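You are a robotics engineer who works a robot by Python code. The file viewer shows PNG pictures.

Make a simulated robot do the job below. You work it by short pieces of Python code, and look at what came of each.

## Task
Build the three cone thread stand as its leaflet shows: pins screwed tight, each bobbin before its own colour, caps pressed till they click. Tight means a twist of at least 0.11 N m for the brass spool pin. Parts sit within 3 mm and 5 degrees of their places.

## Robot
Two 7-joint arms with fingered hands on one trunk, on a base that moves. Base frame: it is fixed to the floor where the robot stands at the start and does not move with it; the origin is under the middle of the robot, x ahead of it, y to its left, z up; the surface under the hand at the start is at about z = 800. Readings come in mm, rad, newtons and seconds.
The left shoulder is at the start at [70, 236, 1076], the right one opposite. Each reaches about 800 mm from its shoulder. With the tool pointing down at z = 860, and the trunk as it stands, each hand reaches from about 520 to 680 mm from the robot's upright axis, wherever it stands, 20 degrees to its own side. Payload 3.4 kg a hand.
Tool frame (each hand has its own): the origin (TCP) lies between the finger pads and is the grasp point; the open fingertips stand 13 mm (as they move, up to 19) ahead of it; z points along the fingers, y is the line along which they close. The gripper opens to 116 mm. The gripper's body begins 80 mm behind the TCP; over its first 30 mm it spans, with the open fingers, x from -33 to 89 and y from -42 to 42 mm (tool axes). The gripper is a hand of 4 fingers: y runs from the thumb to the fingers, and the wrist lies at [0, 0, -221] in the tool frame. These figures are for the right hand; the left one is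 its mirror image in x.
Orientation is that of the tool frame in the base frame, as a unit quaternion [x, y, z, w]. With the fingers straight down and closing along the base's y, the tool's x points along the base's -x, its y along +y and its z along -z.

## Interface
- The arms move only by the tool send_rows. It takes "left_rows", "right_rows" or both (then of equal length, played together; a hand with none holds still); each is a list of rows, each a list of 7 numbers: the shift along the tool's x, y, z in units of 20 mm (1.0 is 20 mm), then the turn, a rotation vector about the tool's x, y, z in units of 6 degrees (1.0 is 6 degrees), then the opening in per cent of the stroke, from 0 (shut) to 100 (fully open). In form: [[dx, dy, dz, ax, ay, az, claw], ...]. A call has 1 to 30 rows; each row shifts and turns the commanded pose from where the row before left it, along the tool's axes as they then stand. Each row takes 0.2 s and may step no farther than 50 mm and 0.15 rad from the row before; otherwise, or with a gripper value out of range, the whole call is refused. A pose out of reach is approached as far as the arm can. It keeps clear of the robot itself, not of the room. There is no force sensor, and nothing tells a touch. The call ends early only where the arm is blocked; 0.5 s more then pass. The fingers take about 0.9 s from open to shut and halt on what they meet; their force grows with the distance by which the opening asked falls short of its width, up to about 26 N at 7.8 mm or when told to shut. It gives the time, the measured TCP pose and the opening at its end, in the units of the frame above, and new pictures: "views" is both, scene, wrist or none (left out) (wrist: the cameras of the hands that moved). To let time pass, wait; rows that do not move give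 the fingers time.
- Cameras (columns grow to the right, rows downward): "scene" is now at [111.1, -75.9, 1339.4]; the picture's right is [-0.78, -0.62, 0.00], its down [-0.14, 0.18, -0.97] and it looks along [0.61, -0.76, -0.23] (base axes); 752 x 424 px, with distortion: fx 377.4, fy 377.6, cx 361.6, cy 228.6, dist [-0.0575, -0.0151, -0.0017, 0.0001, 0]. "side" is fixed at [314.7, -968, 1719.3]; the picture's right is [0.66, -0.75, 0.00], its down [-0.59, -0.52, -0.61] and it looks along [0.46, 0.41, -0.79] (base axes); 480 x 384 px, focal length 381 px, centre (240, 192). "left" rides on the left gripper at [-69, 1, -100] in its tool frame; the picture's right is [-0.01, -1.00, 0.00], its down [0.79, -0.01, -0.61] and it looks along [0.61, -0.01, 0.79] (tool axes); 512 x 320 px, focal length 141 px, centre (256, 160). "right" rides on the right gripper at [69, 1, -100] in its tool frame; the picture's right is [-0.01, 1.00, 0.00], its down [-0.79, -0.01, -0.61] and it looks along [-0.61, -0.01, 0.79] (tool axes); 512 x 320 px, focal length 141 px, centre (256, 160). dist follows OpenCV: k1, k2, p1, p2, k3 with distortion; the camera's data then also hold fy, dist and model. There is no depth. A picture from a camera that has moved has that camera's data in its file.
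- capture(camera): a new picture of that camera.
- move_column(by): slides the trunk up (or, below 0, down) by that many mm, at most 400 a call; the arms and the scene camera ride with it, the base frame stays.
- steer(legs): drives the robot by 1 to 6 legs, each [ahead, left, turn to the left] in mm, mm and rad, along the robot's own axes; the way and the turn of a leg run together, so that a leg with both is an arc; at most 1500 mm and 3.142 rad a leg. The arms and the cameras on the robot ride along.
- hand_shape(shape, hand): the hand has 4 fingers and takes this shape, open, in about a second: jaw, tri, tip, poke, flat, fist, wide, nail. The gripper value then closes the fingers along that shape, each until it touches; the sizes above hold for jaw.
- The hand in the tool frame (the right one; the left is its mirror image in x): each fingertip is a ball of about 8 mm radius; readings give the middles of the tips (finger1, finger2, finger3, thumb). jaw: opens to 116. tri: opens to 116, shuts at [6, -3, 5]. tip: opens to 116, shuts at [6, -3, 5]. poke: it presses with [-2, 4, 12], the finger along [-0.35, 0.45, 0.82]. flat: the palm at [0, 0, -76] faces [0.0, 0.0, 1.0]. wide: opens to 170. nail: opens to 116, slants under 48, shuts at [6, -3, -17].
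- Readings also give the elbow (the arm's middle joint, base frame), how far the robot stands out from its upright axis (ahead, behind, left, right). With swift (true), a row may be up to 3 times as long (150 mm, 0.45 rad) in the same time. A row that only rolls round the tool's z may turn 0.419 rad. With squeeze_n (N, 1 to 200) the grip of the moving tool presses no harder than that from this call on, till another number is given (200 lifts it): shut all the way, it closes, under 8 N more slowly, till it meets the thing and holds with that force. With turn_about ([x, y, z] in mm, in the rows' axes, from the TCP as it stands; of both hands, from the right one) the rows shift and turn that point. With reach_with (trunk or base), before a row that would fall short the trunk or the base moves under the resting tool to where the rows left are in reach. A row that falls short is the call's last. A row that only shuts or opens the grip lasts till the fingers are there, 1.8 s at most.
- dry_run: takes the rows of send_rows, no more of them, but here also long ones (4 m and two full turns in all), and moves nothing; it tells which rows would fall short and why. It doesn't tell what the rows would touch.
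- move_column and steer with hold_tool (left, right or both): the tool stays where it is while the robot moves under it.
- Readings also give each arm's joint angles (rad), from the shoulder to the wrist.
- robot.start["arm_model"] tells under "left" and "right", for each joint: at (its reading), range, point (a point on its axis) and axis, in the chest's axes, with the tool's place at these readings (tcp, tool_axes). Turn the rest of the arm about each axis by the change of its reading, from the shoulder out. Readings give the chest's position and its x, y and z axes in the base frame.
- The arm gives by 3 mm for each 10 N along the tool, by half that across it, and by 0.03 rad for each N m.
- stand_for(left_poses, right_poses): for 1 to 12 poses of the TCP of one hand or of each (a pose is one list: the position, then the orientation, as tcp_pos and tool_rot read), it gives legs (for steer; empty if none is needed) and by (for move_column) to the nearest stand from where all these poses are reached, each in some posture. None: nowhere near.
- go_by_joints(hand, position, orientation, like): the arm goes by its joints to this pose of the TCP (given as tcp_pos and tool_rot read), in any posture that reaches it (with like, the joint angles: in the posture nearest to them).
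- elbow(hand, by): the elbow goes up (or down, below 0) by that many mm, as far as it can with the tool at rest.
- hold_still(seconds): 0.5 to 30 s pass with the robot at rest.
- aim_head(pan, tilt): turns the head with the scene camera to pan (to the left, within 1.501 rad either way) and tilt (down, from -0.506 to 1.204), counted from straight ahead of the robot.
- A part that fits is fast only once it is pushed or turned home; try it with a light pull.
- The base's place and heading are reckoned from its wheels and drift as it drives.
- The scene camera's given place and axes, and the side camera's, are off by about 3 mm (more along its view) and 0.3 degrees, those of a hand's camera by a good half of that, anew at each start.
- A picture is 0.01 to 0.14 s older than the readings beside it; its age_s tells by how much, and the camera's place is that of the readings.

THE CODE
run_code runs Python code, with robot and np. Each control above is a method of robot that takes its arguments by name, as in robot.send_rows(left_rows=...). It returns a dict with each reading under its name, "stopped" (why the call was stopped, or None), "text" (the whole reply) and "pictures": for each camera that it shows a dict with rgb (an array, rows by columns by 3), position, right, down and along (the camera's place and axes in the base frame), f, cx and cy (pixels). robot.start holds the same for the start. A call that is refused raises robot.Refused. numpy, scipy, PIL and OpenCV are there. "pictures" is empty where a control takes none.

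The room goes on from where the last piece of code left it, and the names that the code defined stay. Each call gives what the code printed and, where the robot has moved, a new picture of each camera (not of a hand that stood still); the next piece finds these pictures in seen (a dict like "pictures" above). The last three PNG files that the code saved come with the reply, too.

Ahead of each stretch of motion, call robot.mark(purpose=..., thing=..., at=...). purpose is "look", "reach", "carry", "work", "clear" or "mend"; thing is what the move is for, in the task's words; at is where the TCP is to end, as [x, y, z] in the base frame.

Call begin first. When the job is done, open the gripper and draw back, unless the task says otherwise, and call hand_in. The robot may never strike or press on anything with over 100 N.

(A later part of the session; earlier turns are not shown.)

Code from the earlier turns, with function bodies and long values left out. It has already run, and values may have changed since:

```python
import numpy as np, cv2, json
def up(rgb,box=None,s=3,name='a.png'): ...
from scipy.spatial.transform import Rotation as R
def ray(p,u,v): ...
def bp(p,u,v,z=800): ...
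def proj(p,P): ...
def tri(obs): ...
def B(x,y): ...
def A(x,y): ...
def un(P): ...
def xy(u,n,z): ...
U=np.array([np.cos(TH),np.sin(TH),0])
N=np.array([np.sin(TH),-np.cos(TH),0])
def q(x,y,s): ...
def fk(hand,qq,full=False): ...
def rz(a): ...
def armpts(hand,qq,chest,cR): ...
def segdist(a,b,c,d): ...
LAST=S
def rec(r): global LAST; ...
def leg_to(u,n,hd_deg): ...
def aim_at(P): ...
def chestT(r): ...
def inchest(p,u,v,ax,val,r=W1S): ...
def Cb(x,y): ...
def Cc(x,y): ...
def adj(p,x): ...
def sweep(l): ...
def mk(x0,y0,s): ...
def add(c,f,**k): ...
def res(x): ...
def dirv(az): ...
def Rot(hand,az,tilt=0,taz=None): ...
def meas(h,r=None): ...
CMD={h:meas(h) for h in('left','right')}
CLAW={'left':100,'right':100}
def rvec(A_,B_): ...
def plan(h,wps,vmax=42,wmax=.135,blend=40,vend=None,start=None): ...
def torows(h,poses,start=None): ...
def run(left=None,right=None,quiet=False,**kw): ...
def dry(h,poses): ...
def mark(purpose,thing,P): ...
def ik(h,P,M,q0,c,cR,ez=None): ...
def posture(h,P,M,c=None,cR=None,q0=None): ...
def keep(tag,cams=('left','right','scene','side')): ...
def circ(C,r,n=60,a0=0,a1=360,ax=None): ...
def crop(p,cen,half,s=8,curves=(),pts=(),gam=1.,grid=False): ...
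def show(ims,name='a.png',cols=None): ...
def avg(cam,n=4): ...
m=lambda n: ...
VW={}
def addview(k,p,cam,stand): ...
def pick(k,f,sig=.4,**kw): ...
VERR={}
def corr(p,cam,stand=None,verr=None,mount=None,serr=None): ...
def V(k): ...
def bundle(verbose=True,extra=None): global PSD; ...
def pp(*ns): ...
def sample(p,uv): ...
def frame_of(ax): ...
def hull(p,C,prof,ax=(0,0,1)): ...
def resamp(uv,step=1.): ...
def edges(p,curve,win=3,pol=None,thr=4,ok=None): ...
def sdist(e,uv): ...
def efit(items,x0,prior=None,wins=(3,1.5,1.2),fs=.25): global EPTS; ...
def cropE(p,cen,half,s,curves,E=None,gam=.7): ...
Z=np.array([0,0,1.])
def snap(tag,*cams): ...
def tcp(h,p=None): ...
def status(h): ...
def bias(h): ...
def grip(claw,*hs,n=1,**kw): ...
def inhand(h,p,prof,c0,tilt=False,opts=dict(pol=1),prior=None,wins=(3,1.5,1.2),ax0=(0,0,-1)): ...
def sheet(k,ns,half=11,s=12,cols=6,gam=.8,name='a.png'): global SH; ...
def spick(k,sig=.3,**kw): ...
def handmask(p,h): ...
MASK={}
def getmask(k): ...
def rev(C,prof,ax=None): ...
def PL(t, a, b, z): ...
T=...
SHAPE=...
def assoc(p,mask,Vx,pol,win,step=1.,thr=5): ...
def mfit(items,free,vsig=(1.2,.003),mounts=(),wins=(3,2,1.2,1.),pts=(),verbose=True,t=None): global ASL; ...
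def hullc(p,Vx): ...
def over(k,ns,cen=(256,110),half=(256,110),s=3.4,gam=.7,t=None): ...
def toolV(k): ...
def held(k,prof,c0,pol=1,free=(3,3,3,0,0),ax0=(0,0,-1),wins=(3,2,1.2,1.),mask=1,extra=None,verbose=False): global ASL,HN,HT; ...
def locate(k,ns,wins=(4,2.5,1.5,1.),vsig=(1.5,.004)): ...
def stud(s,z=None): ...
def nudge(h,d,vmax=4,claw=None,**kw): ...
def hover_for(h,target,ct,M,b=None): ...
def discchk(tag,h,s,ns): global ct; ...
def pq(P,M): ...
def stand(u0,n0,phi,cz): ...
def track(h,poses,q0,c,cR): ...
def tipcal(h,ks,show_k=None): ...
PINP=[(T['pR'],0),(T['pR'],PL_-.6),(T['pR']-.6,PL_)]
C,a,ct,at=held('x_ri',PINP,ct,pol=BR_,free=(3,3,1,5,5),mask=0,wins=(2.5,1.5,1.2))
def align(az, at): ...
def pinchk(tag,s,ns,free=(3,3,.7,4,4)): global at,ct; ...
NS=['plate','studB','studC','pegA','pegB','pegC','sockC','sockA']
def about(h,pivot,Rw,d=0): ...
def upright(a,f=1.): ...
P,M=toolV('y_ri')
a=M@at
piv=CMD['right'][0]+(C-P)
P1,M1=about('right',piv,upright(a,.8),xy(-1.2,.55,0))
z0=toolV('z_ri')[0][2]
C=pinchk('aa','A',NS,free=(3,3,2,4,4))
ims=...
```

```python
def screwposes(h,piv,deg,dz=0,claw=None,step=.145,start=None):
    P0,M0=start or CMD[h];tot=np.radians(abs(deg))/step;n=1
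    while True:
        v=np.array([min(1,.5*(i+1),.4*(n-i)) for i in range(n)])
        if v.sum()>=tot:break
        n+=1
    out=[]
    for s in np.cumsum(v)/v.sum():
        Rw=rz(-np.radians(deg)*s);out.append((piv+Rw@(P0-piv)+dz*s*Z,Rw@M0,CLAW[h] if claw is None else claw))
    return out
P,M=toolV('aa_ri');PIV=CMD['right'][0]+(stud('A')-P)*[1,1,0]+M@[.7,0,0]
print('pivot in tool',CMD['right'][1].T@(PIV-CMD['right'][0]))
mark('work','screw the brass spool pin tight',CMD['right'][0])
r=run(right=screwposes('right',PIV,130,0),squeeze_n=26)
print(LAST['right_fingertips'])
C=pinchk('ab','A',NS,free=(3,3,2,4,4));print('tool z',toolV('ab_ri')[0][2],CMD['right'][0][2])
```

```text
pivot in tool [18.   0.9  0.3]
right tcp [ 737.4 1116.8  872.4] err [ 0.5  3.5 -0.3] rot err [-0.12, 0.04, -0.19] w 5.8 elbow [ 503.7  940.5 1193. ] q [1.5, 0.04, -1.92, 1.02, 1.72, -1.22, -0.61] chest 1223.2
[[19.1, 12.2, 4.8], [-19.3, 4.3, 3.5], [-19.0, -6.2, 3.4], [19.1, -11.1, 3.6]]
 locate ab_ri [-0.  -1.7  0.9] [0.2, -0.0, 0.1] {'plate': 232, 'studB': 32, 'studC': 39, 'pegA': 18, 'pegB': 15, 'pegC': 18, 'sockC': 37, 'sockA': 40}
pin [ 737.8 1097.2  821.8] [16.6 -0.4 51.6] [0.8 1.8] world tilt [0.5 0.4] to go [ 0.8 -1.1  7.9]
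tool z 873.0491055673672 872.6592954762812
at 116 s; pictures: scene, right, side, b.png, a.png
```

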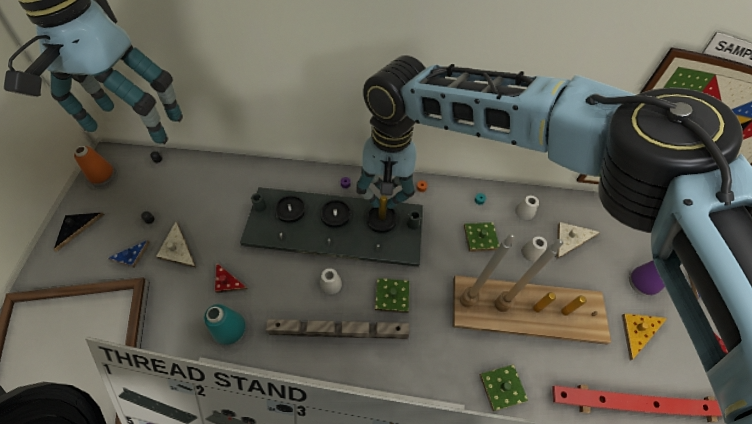

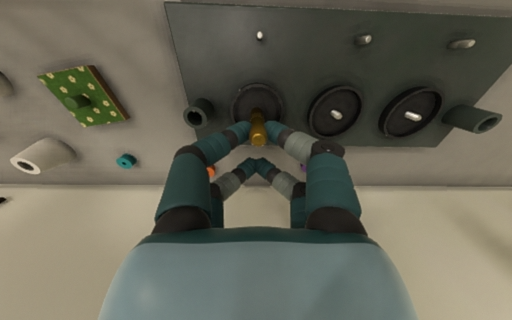

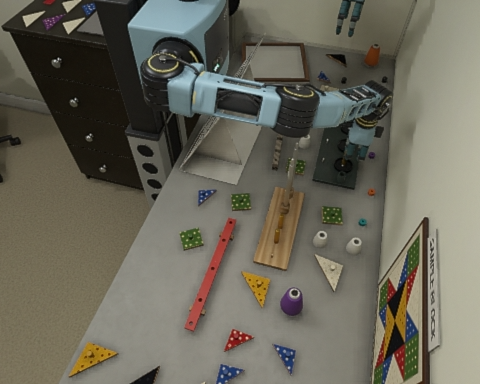

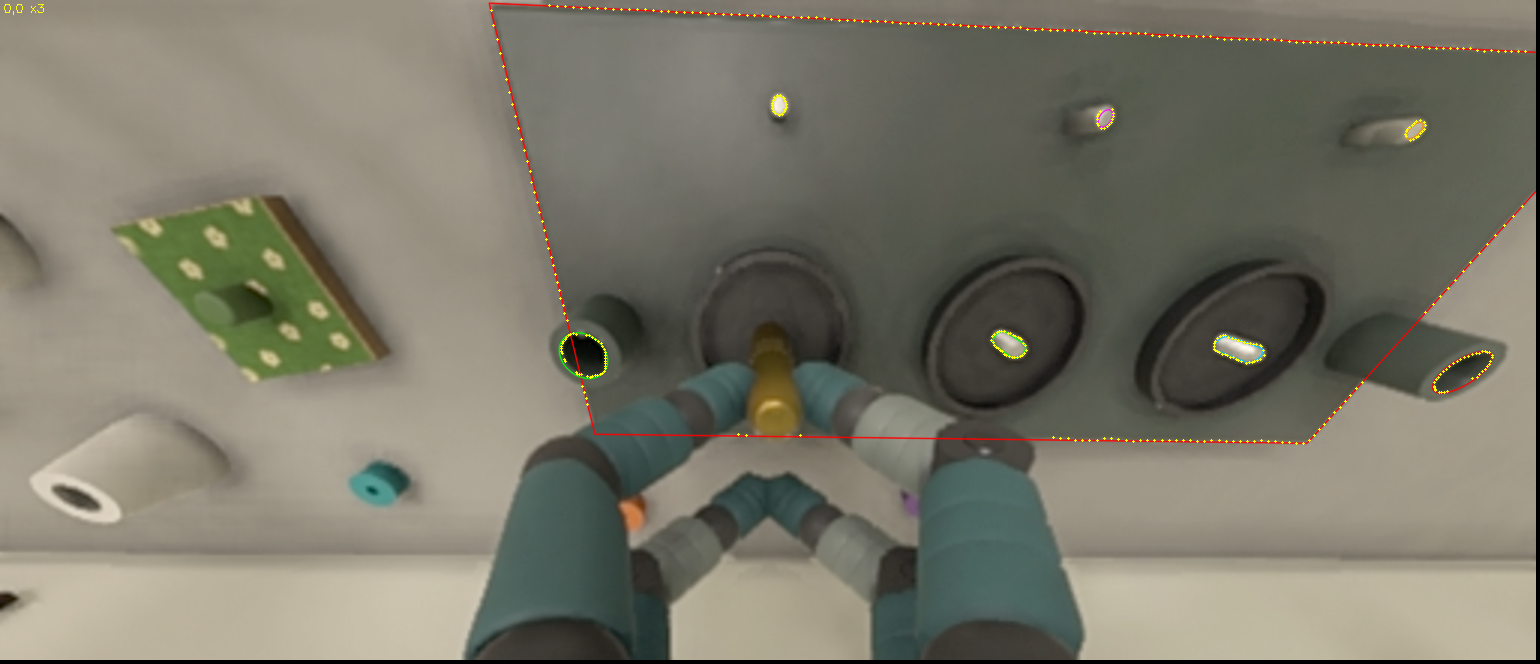

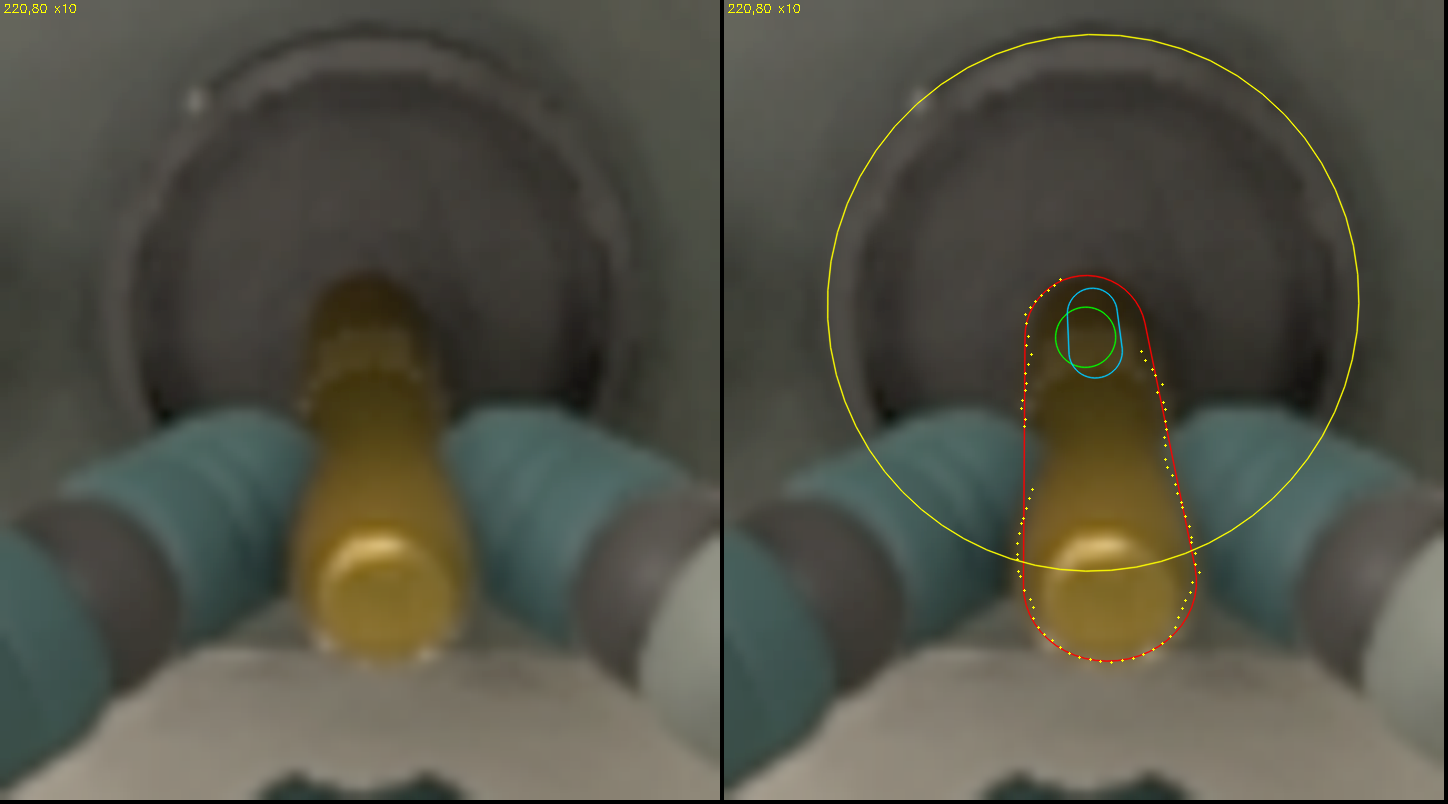

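```python
r=nudge('right',xy(.5,-.8,-4),vmax=2);PIV=PIV+xy(.5,-.8,0)
C=pinchk('ac','A',NS,free=(3,3,2,4,4));print('tool z',toolV('ac_ri')[0][2],CMD['right'][0][2])
```

```text
right tcp [ 738.4 1113.9  869.1] err [1.  1.3 0.4] rot err [-0.09, 0.05, -0.13] w 5.7 elbow [ 502.2  939.9 1192.7] q [1.49, 0.04, -1.92, 1.02, 1.72, -1.22, -0.61] chest 1223.2
 locate ac_ri [-0.6  0.4  0.5] [0.1, -0.06, 0.06] {'plate': 228, 'studB': 33, 'studC': 40, 'pegA': 18, 'pegB': 15, 'pegC': 14, 'sockC': 39, 'sockA': 47}
pin [ 738.6 1097.4  818.9] [15.8 -0.  51. ] [2.1 1.4] world tilt [ 0.1 -1. ] to go [ 0.  -1.3 10.8]
tool z 869.550873407114 868.6592954762812
at 117 s; pictures: scene, right, side, b.png, a.png
```

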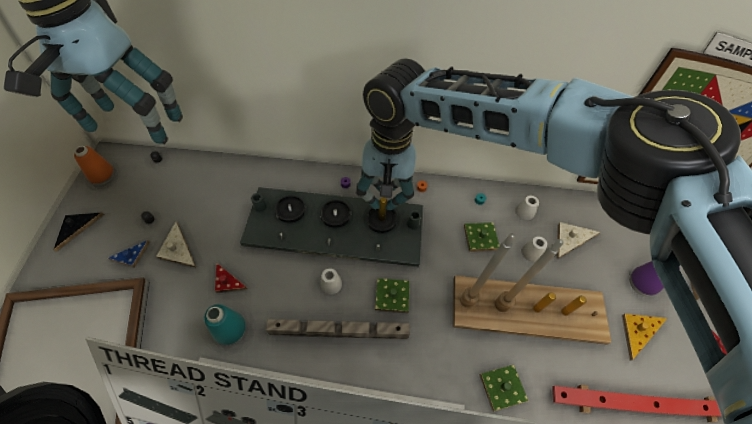

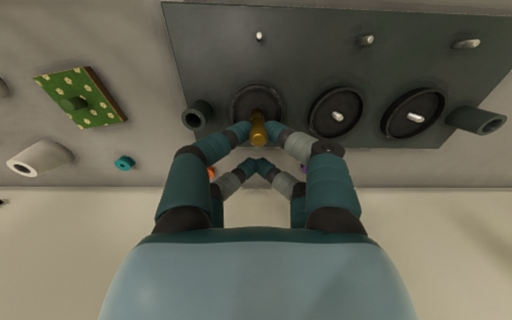

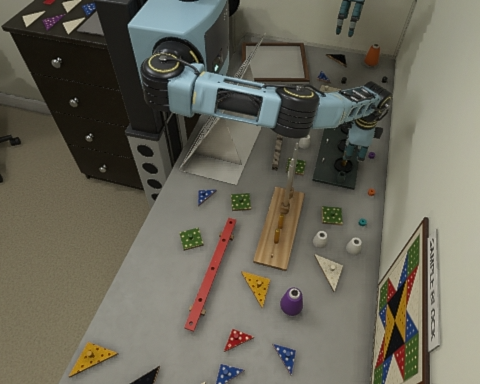

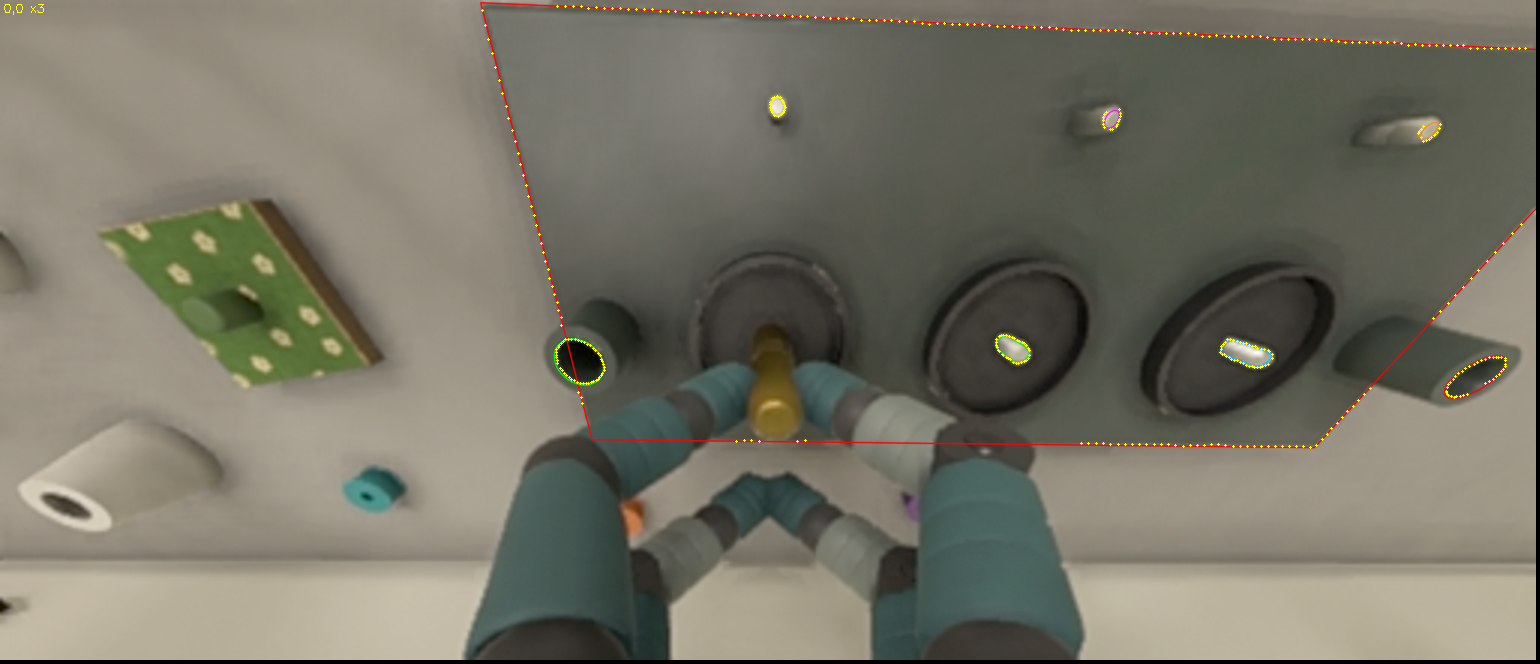

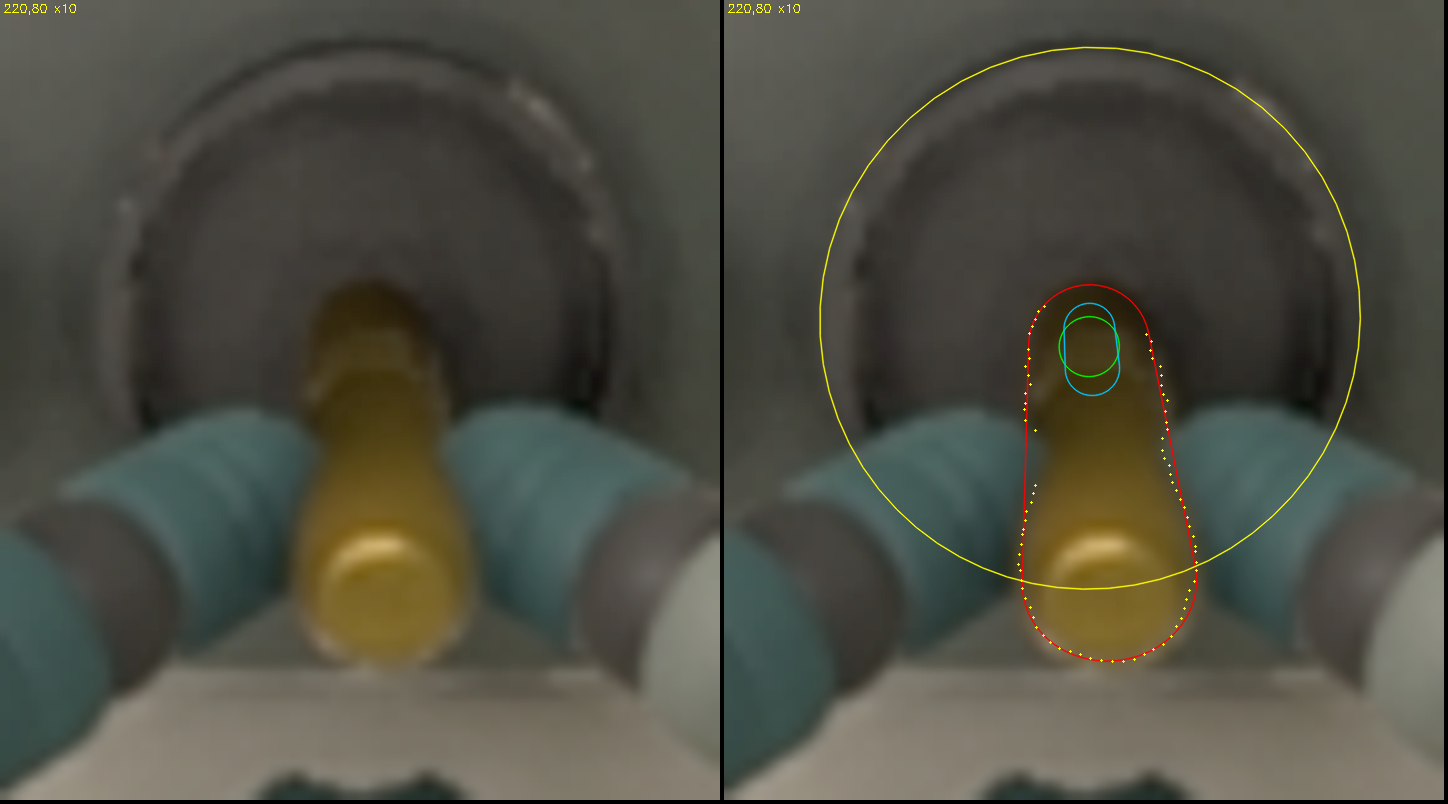

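```python
r=nudge('right',xy(0,0,-3.5),vmax=2)
C=pinchk('ad','A',NS,free=(3,3,2,4,4));print('tool z',toolV('ad_ri')[0][2],CMD['right'][0][2])
```

```text
right tcp [ 738.4 1113.7  868.5] err [1.  1.1 3.3] rot err [-0.15, 0.11, -0.08] w 5.8 elbow [ 502.   938.1 1193.6] q [1.49, 0.04, -1.92, 1.01, 1.72, -1.22, -0.61] chest 1223.3
 locate ad_ri [-0.3  0.5  0.7] [0.07, 0.03, 0.06] {'plate': 229, 'studB': 33, 'studC': 39, 'pegA': 18, 'pegB': 15, 'pegC': 14, 'sockC': 38, 'sockA': 47}
pin [ 738.5 1097.7  818.2] [15.2 -0.1 51.2] [2.1 1.5] world tilt [ 0.2 -0.9] to go [ 0.1 -1.7 11.4]
tool z 869.1296810357144 865.1592954762812
at 118 s; pictures: scene, side, b.png, a.png
```

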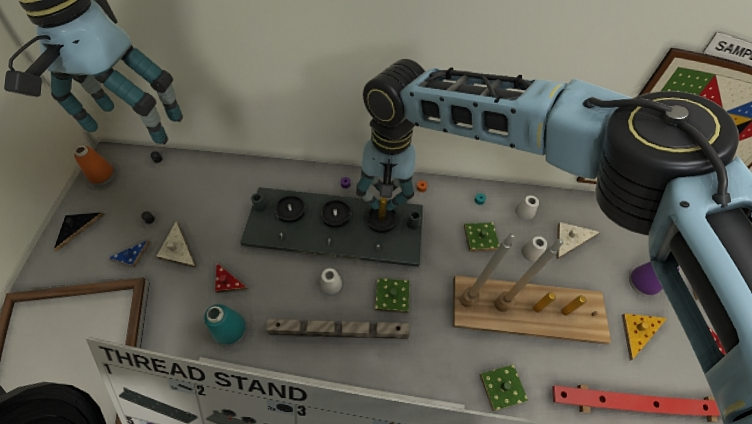

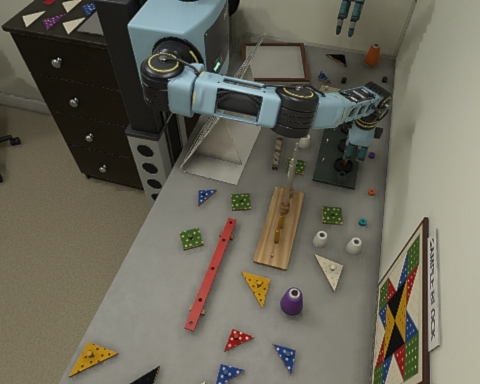

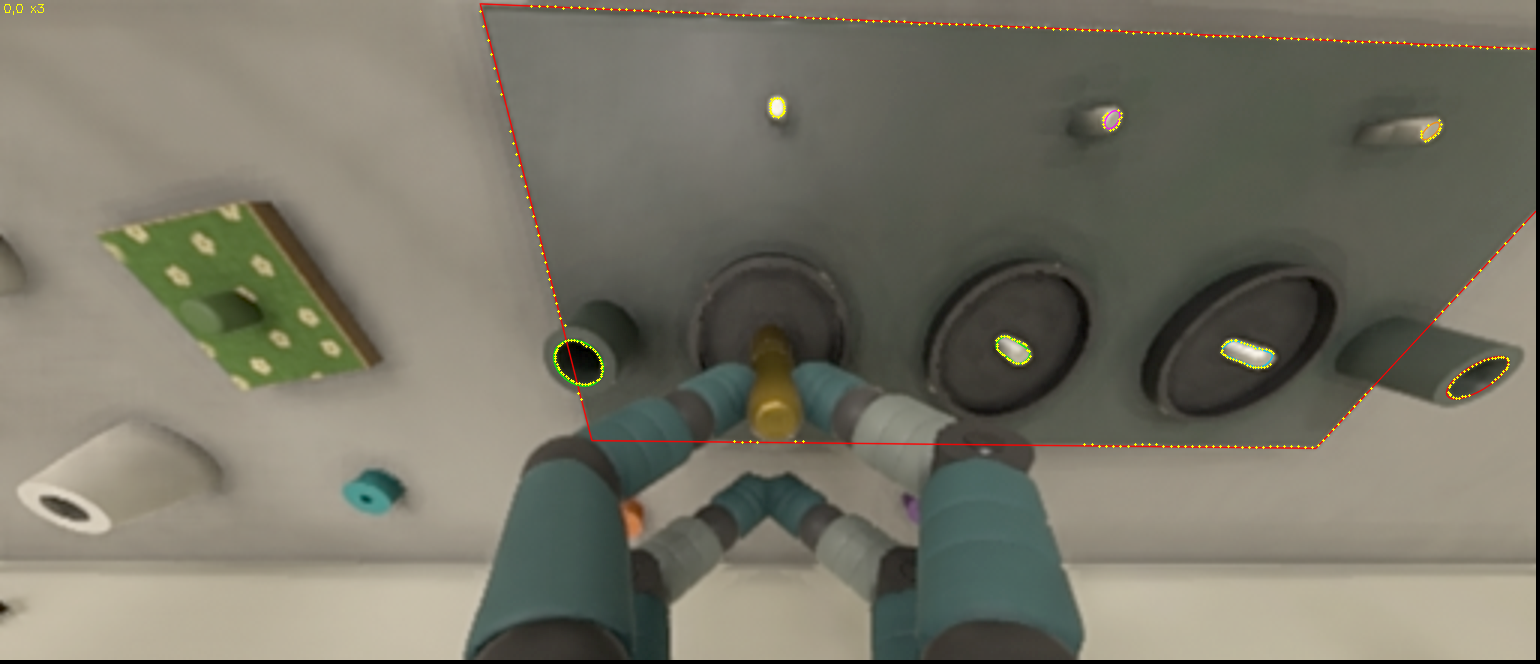

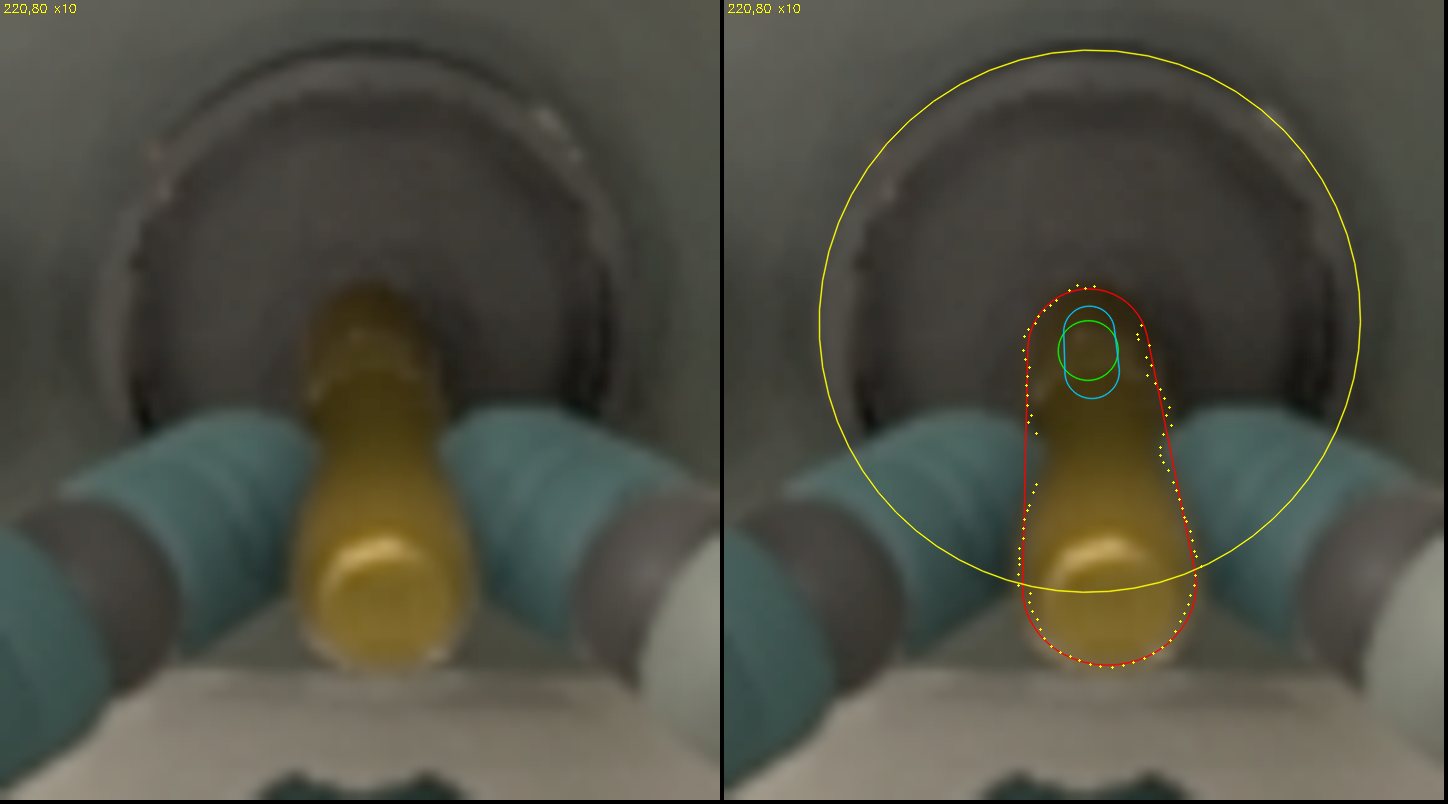

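```python
ps=screwposes('right',PIV,190,-.8);print(dry('right',ps).split('\n')[0])
r=run(right=ps);print(LAST['right_fingertips'])
NS=['plate','studB','studC','pegA','pegB','pegC','sockC','sockA']
C=pinchk('ae','A',NS,free=(3,3,2,4,4));P,M=toolV('ae_ri');print('tool z',P[2],CMD['right'][0][2],np.degrees(rvec(CMD['right'][1],M)))
```

```text
every row is in reach
right tcp [ 741.8 1076.9  867.6] err [0.7 0.1 3.2] rot err [-0.12, 0.24, -0.3] w 5.8 elbow [ 501.9  942.2 1220.8] q [1.59, 0.04, -2.07, 1.24, 1.74, -1.12, 2.9] chest 1227.9
[[19.1, 11.9, 4.1], [-19.3, 4.3, 3.5], [-19.0, -6.2, 3.4], [19.1, -11.1, 3.6]]
 locate ae_ri [-0.3  1.   0. ] [0.14, -0.15, -0.09] {'plate': 159, 'studB': 32, 'studC': 39, 'sockC': 36, 'sockA': 39}
pin [ 739.5 1089.4  818.3] [10.9 -0.  49.6] [7.2 1.3] world tilt [-1.1  6. ] to go [-0.9  6.6 11.3]
tool z 867.6737470673752 864.3592954762812 [ 0.1  0.1 -0.2]
at 124 s; pictures: scene, right, side, b.png, a.png
```

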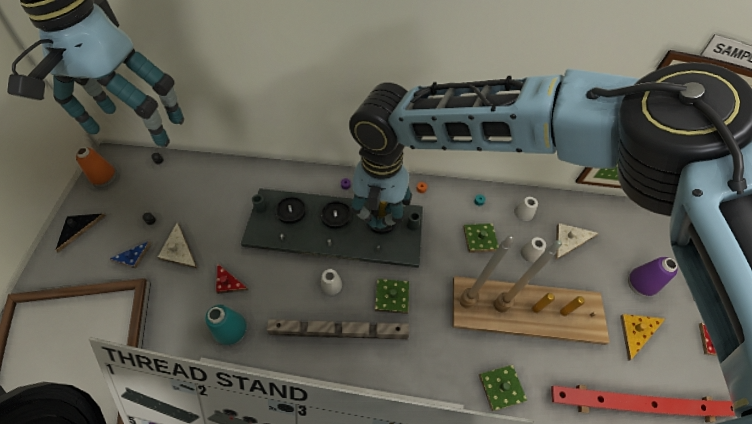

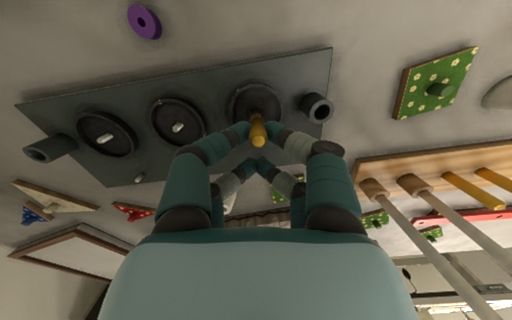

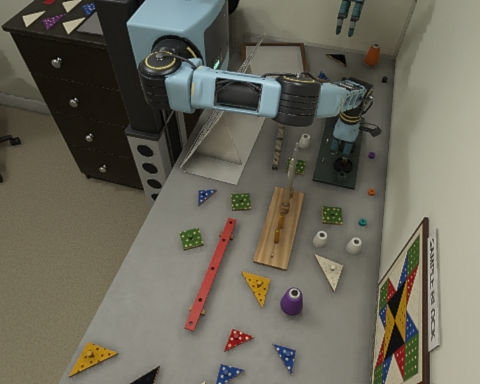

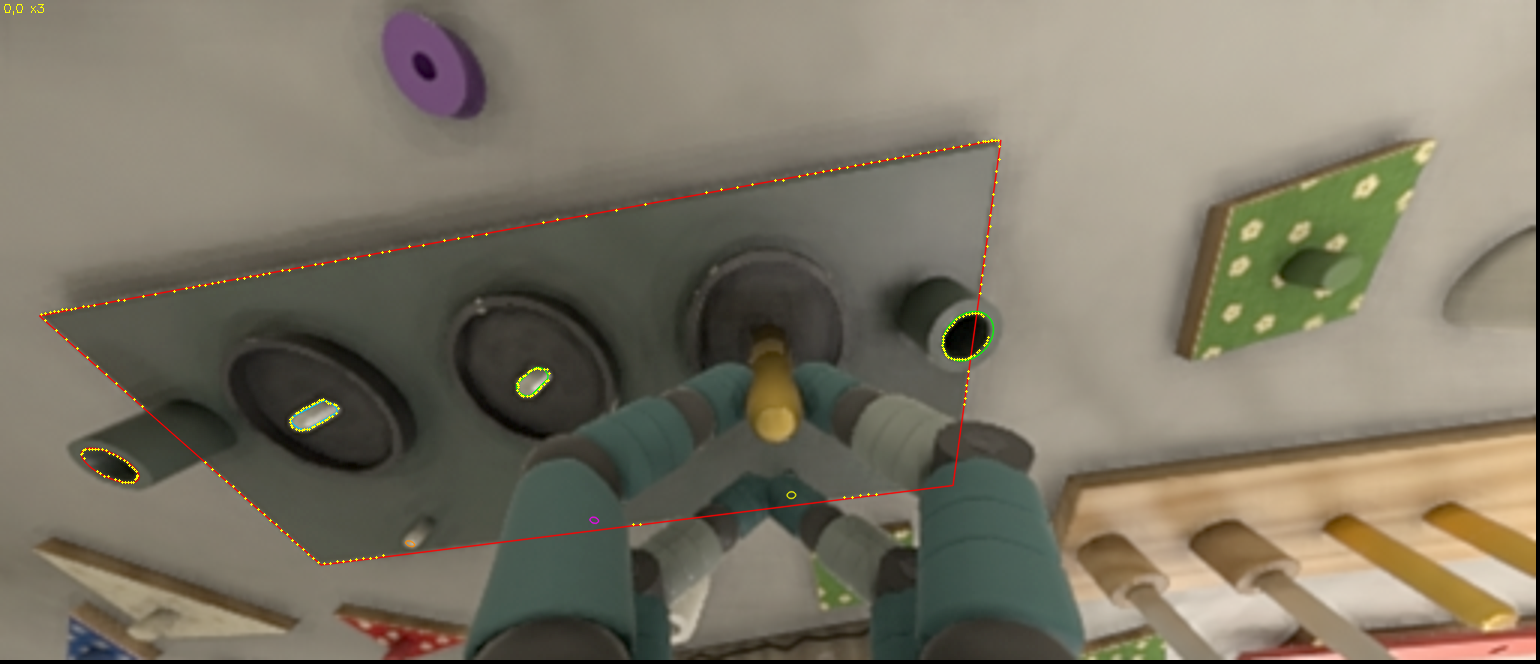

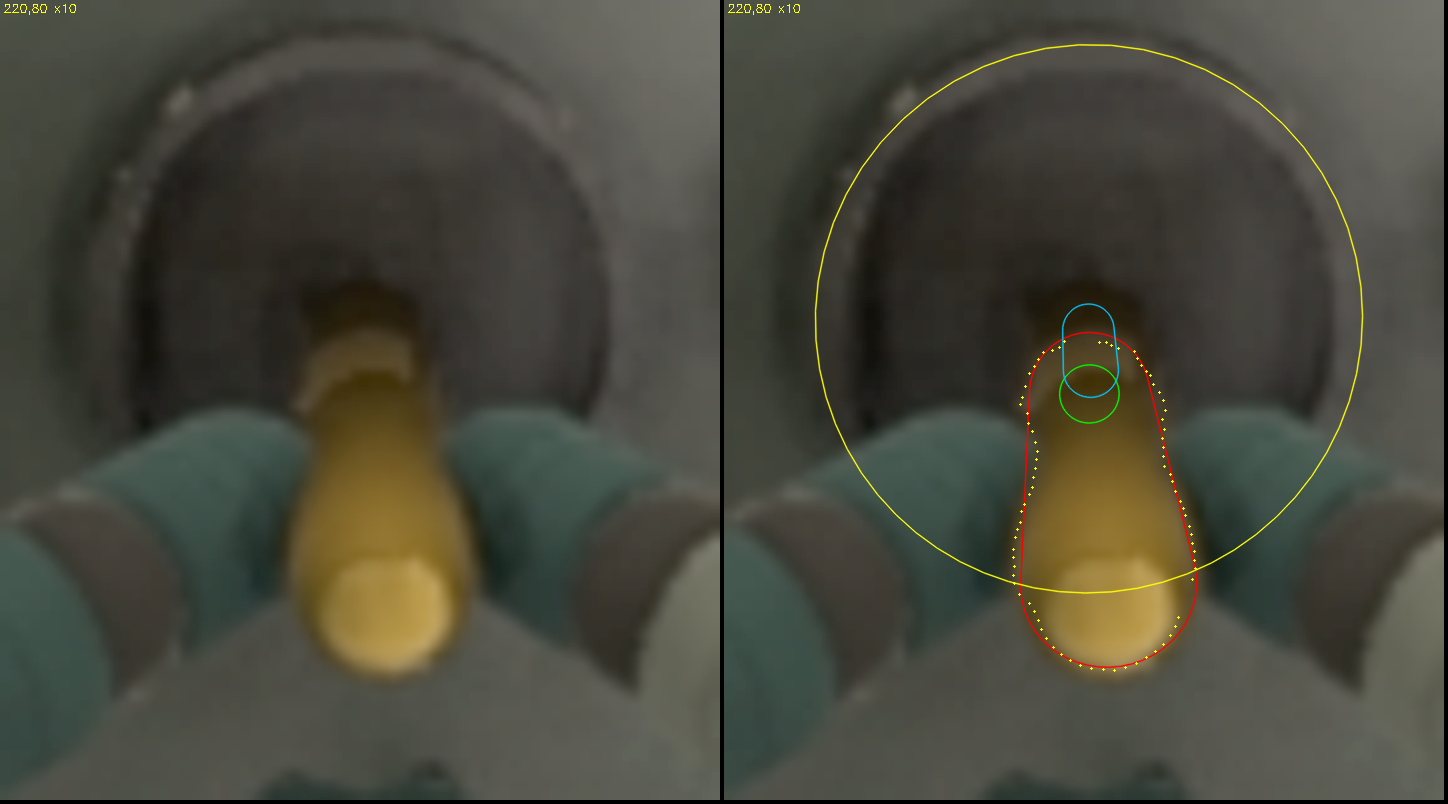

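```python
def azof(h,M=None):
    M=CMD[h][1] if M is None else M;x=M[:,0]*(1 if h=='right' else -1);return np.degrees(np.arctan2(x@U,x@N))
def roll(h,deg,step=.33,dz=0,claw=None,piv=(19,0,0),**kw):
    """deg>0: clockwise from above, about the pinch"""
    tot=np.radians(abs(deg))/step;n=1
    while True:
        v=np.array([min(1,.35*(i+1),.3*(n-i)) for i in range(n)])
        if v.sum()>=tot:break
        n+=1
    v=v/v.sum();c_=CLAW[h] if claw is None else claw;piv=np.array(piv,float)
    rows=[[0,0,float(dz*s/20),0,0,float(deg*s/6),float(c_)] for s in v]
    for i in range(0,n,30):
        r=rec(robot.send_rows(**{h+'_rows':rows[i:i+30]},turn_about=piv.tolist(),**kw))
        if r.get('stopped'): status(h);CMD[h]=meas(h);return r
    P,M=CMD[h];M2=M@rz(np.radians(deg));CMD[h]=(P+M@(piv+[0,0,dz])-M2@piv,M2);CLAW[h]=c_;status(h);return r
PIN=np.array([18.2,.6,5.5])
P,M=toolV('ae_ri');b=CMD['right'][0]-P;b[2]=-.7
M0=Rot('right',azof('right'));G=stud('A',0)*[1,1,0]+(875-13)*Z-M0@PIN+b
print(un(G-CMD['right'][0]))
r=run(right=[(CMD['right'][0]+2*Z,CMD['right'][1],14),(CMD['right'][0]+3*Z,CMD['right'][1],24),(G,M0,24)])
r=roll('right',-322)
T.update(tA=75.,tB=75.,tC=75.)
for i,s in enumerate('ABC'):
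    T['a'+s+'u']=0.;T['a'+s+'n']=0.
    SHAPE['spin'+s]=(lambda t,i=i,s=s:rev(PL(t,(i-1)*t['sp']+t['a'+s+'u'],t['a'+s+'n'],t['t'+s]),[(t['pR'],-25),(t['pR'],-.6),(t['pR']-.6,0)]),(-1,0,1))
def pintop(k,s):
    mfit({k:['spin'+s]},{'t'+s:3,'a'+s+'u':.15,'a'+s+'n':.15},vsig=(1e-3,1e-6),wins=(2.5,1.5,1.2),verbose=False)
def fixview(k):  # freeze the located pose into a helper view
    p,cam,st=VW[k];VW[k+'!']=(dict(corr(p,cam,st,VERR[k],np.zeros(6))),cam,None);MASK[k+'!']=getmask(k);VERR[k+'!']=np.zeros(6);return k+'!'
def pinview(tag,s,ns):
    snap(tag,'right');k=tag+'_ri';locate(k,ns);P,M=toolV(k);print('axis from pinch',(M.T@(stud(s,62)-P)-PIN)[:2],'tool z',P[2].round(1),'yaw err',np.degrees(rvec(CMD['right'][1],M)))
    p=V(k);return crop(p,(256,125),(40,40),9,gam=.7,curves=[circ(stud(s,73.7),T['pR']-.3),circ(stud(s,15.4),T['pR'])])
show([pinview('af','A',NS)])
```

```text
[-0.2  0.3  2.4]
right tcp [ 741.4 1077.1  865.3] err [ 0.5 -0.  -1.5] rot err [0.11, -0.01, -0.29] w 27.3 elbow [ 498.3  939.5 1214.7] q [1.58, 0.06, -2.06, 1.24, 1.75, -1.11, 2.88] chest 1228.1
Traceback (most recent call last):
  File "code62", line 22, in <module>
    r=roll('right',-322)
  File "code62", line 14, in roll
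    r=rec(robot.send_rows(**{h+'_rows':rows[i:i+30]},turn_about=piv.tolist(),**kw))
          ~~~~~~~~~~~~~~~^^^^^^^^^^^^^^^^^^^^^^^^^^^^^^^^^^^^^^^^^^^^^^^^^^^^^^^^^
Refused: row 2 steps farther than a row can; nothing moved
at 125 s; pictures: scene, right, side
```

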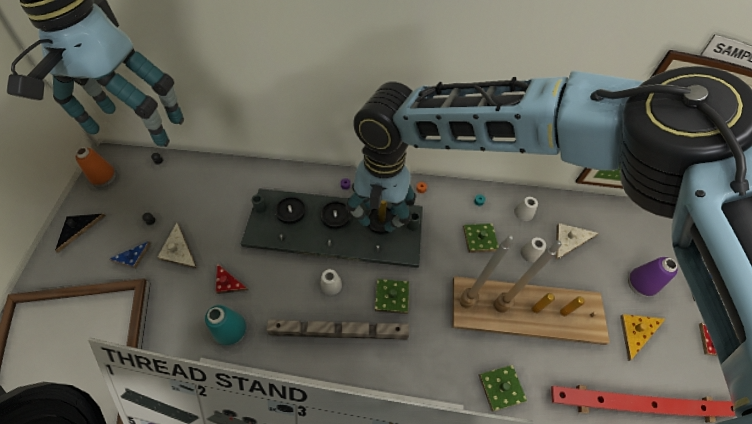

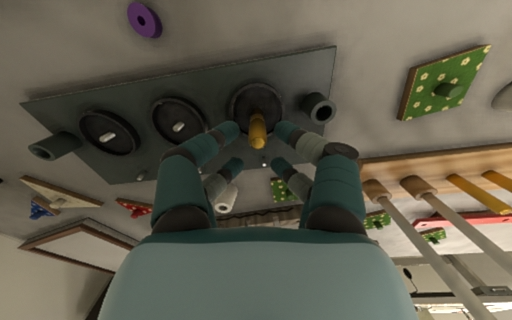

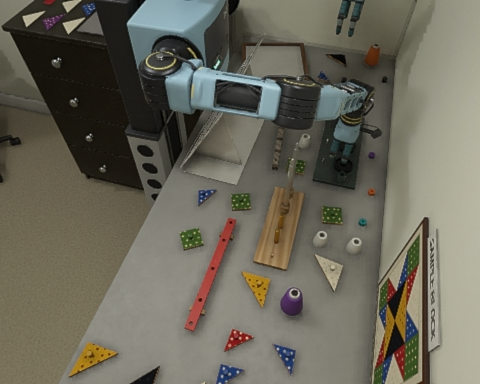

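```python
def unwind(h,deg,pt=(19,0,0),**kw):
    piv=CMD[h][0]+CMD[h][1]@np.array(pt,float);ps=screwposes(h,piv,-deg,0,step=.29)
    return run(**{h:ps+[ps[-1]]},swift=True,**kw)
r=unwind('right',322)
def pinview(tag,s,ns):
    snap(tag,'right');k=tag+'_ri';locate(k,ns);P,M=toolV(k);print('axis from pinch',(M.T@(stud(s,62)-P)-PIN)[:2],'tool z',P[2].round(1),'yaw err',np.degrees(rvec(CMD['right'][1],M)))
    p=V(k);return [crop(p,(256,125),(36,36),10,gam=.7),crop(p,(256,125),(36,36),10,gam=.7,curves=[circ(stud(s,73.7),T['pR']-.3),circ(stud(s,15.4),T['pR'])])]
show(pinview('af','A',NS))
```

```text
right tcp [ 752.9 1084.5  867.8] err [1.  1.8 1. ] rot err [-0.07, 0.26, -0.25] w 27.5 elbow [ 500.2  939.1 1189.3] q [1.49, 0.05, -1.91, 1.17, 1.62, -1.22, -2.75] chest 1224.1
 locate af_ri [-0.6  0.1  0.2] [0.17, -0.05, -0.2] {'plate': 129, 'studB': 10, 'pegB': 6, 'pegC': 4, 'sockA': 22}
axis from pinch [-0.1  1. ] tool z 868.2 yaw err [-0.1  0.1 -0.1]
at 130 s; pictures: scene, right, side, a.png
```

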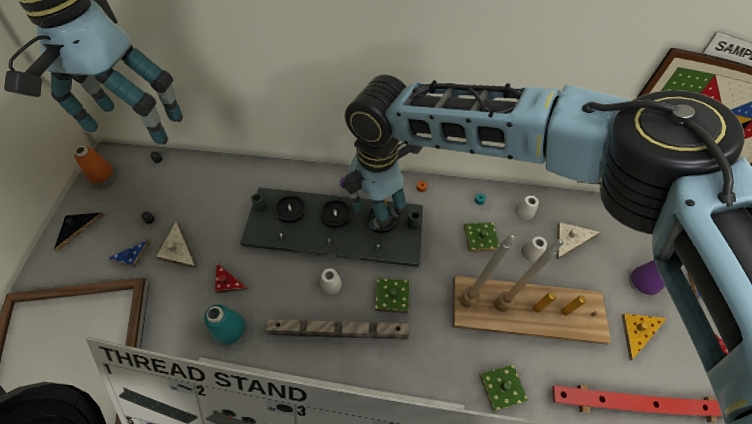

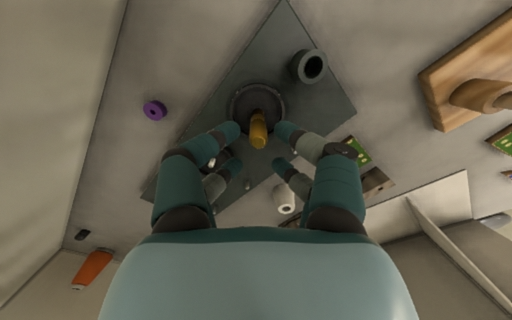

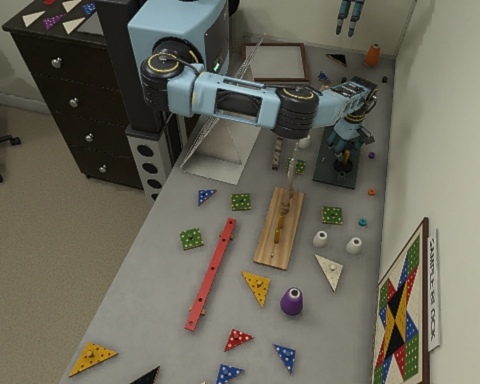

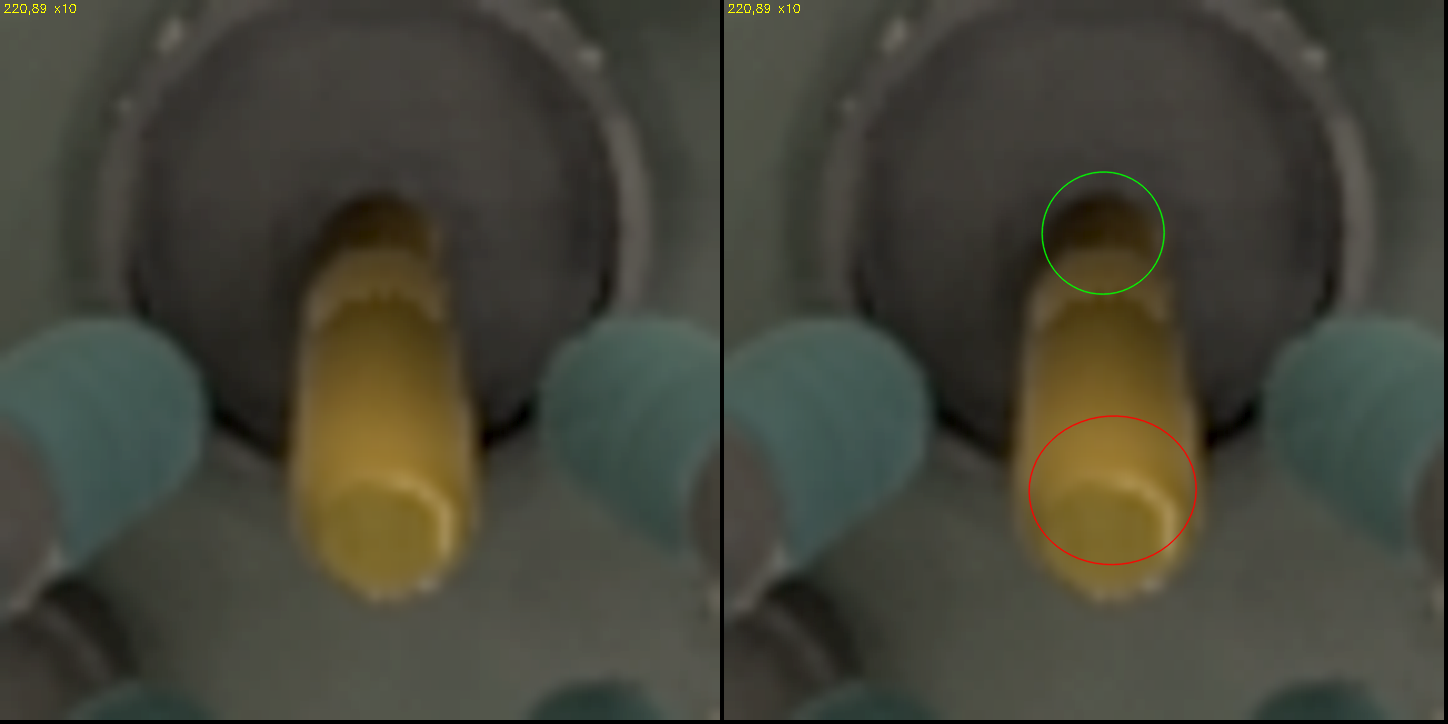

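```python
P0,M0=CMD['right'];P0=P0+M0@[-.2,.7,0]
r=run(right=[(P0,M0,16),(P0,M0,0),(P0,M0,0)],squeeze_n=26);print(LAST['right_fingertips'])
i1=pinview('ag','A',NS)
PIV=CMD['right'][0]+CMD['right'][1]@[18.7,0,0]
ps=screwposes('right',PIV,322,-2.2);ps=[(p-min(1.,(i+1)/3)*1.5*Z,m_,c_) for i,(p,m_,c_) in enumerate(ps)]
r=run(right=ps[:18]);i2=pinview('ah','A',NS);print(LAST['right_fingertips'])
r=run(right=ps[18:]);i3=pinview('ai','A',NS);print(LAST['right_fingertips'])
show([i1[1],i2[1],i3[1]])
```

```text
right tcp [ 753.5 1083.3  866.2] err [ 1.9  1.2 -0.6] rot err [-0.05, 0.12, -0.06] w 18.3 elbow [ 500.6  937.6 1192.4] q [1.49, 0.05, -1.91, 1.17, 1.62, -1.22, -2.75] chest 1224.1
[[18.6, 11.7, 1.8], [-18.7, 4.4, -0.3], [-19.1, -5.6, -0.8], [19.1, -12.2, 1.9]]
 locate ag_ri [-1.3  0.6  0.7] [0.15, 0.01, -0.03] {'plate': 108, 'sockA': 23}
axis from pinch [0.2 0.1] tool z 867.0 yaw err [-0.1 -0.  -0. ]
right tcp [ 737.  1114.6  864.9] err [1.4 1.  0.6] rot err [-0.0, 0.32, 0.15] w 17.5 elbow [ 506.3  938.8 1189.4] q [1.47, 0.03, -1.92, 1.01, 1.68, -1.23, -0.41] chest 1224.9
 locate ah_ri [-0.5 -1.4  1.4] [-0.18, 0.03, 0.08] {'plate': 148, 'studB': 37, 'studC': 45, 'pegA': 19, 'pegB': 16, 'sockA': 27}
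axis from pinch [-0.6 -0.9] tool z 866.5 yaw err [0.1 0.2 0.1]
[[20.1, 10.7, 2.1], [-19.9, 5.0, 0.1], [-19.0, -5.0, -0.1], [19.1, -12.2, 1.9]]
right tcp [ 742.  1077.   864.3] err [1.3 0.4 1.2] rot err [-0.09, 0.39, 0.29] w 17.5 elbow [ 498.2  941.7 1217.5] q [1.59, 0.05, -2.07, 1.24, 1.76, -1.11, 2.89] chest 1222.7
 locate ai_ri [-1.1  0.9  0.4] [-0.0, -0.22, 0.08] {'plate': 186, 'studB': 32, 'studC': 37, 'sockC': 35, 'sockA': 33}
axis from pinch [-0.1 -0.5] tool z 864.7 yaw err [0.1 0.5 0.2]
[[20.1, 10.7, 2.1], [-19.9, 5.0, 0.1], [-19.0, -5.0, -0.1], [18.2, -12.0, 1.8]]
at 140 s; pictures: scene, right, side
```

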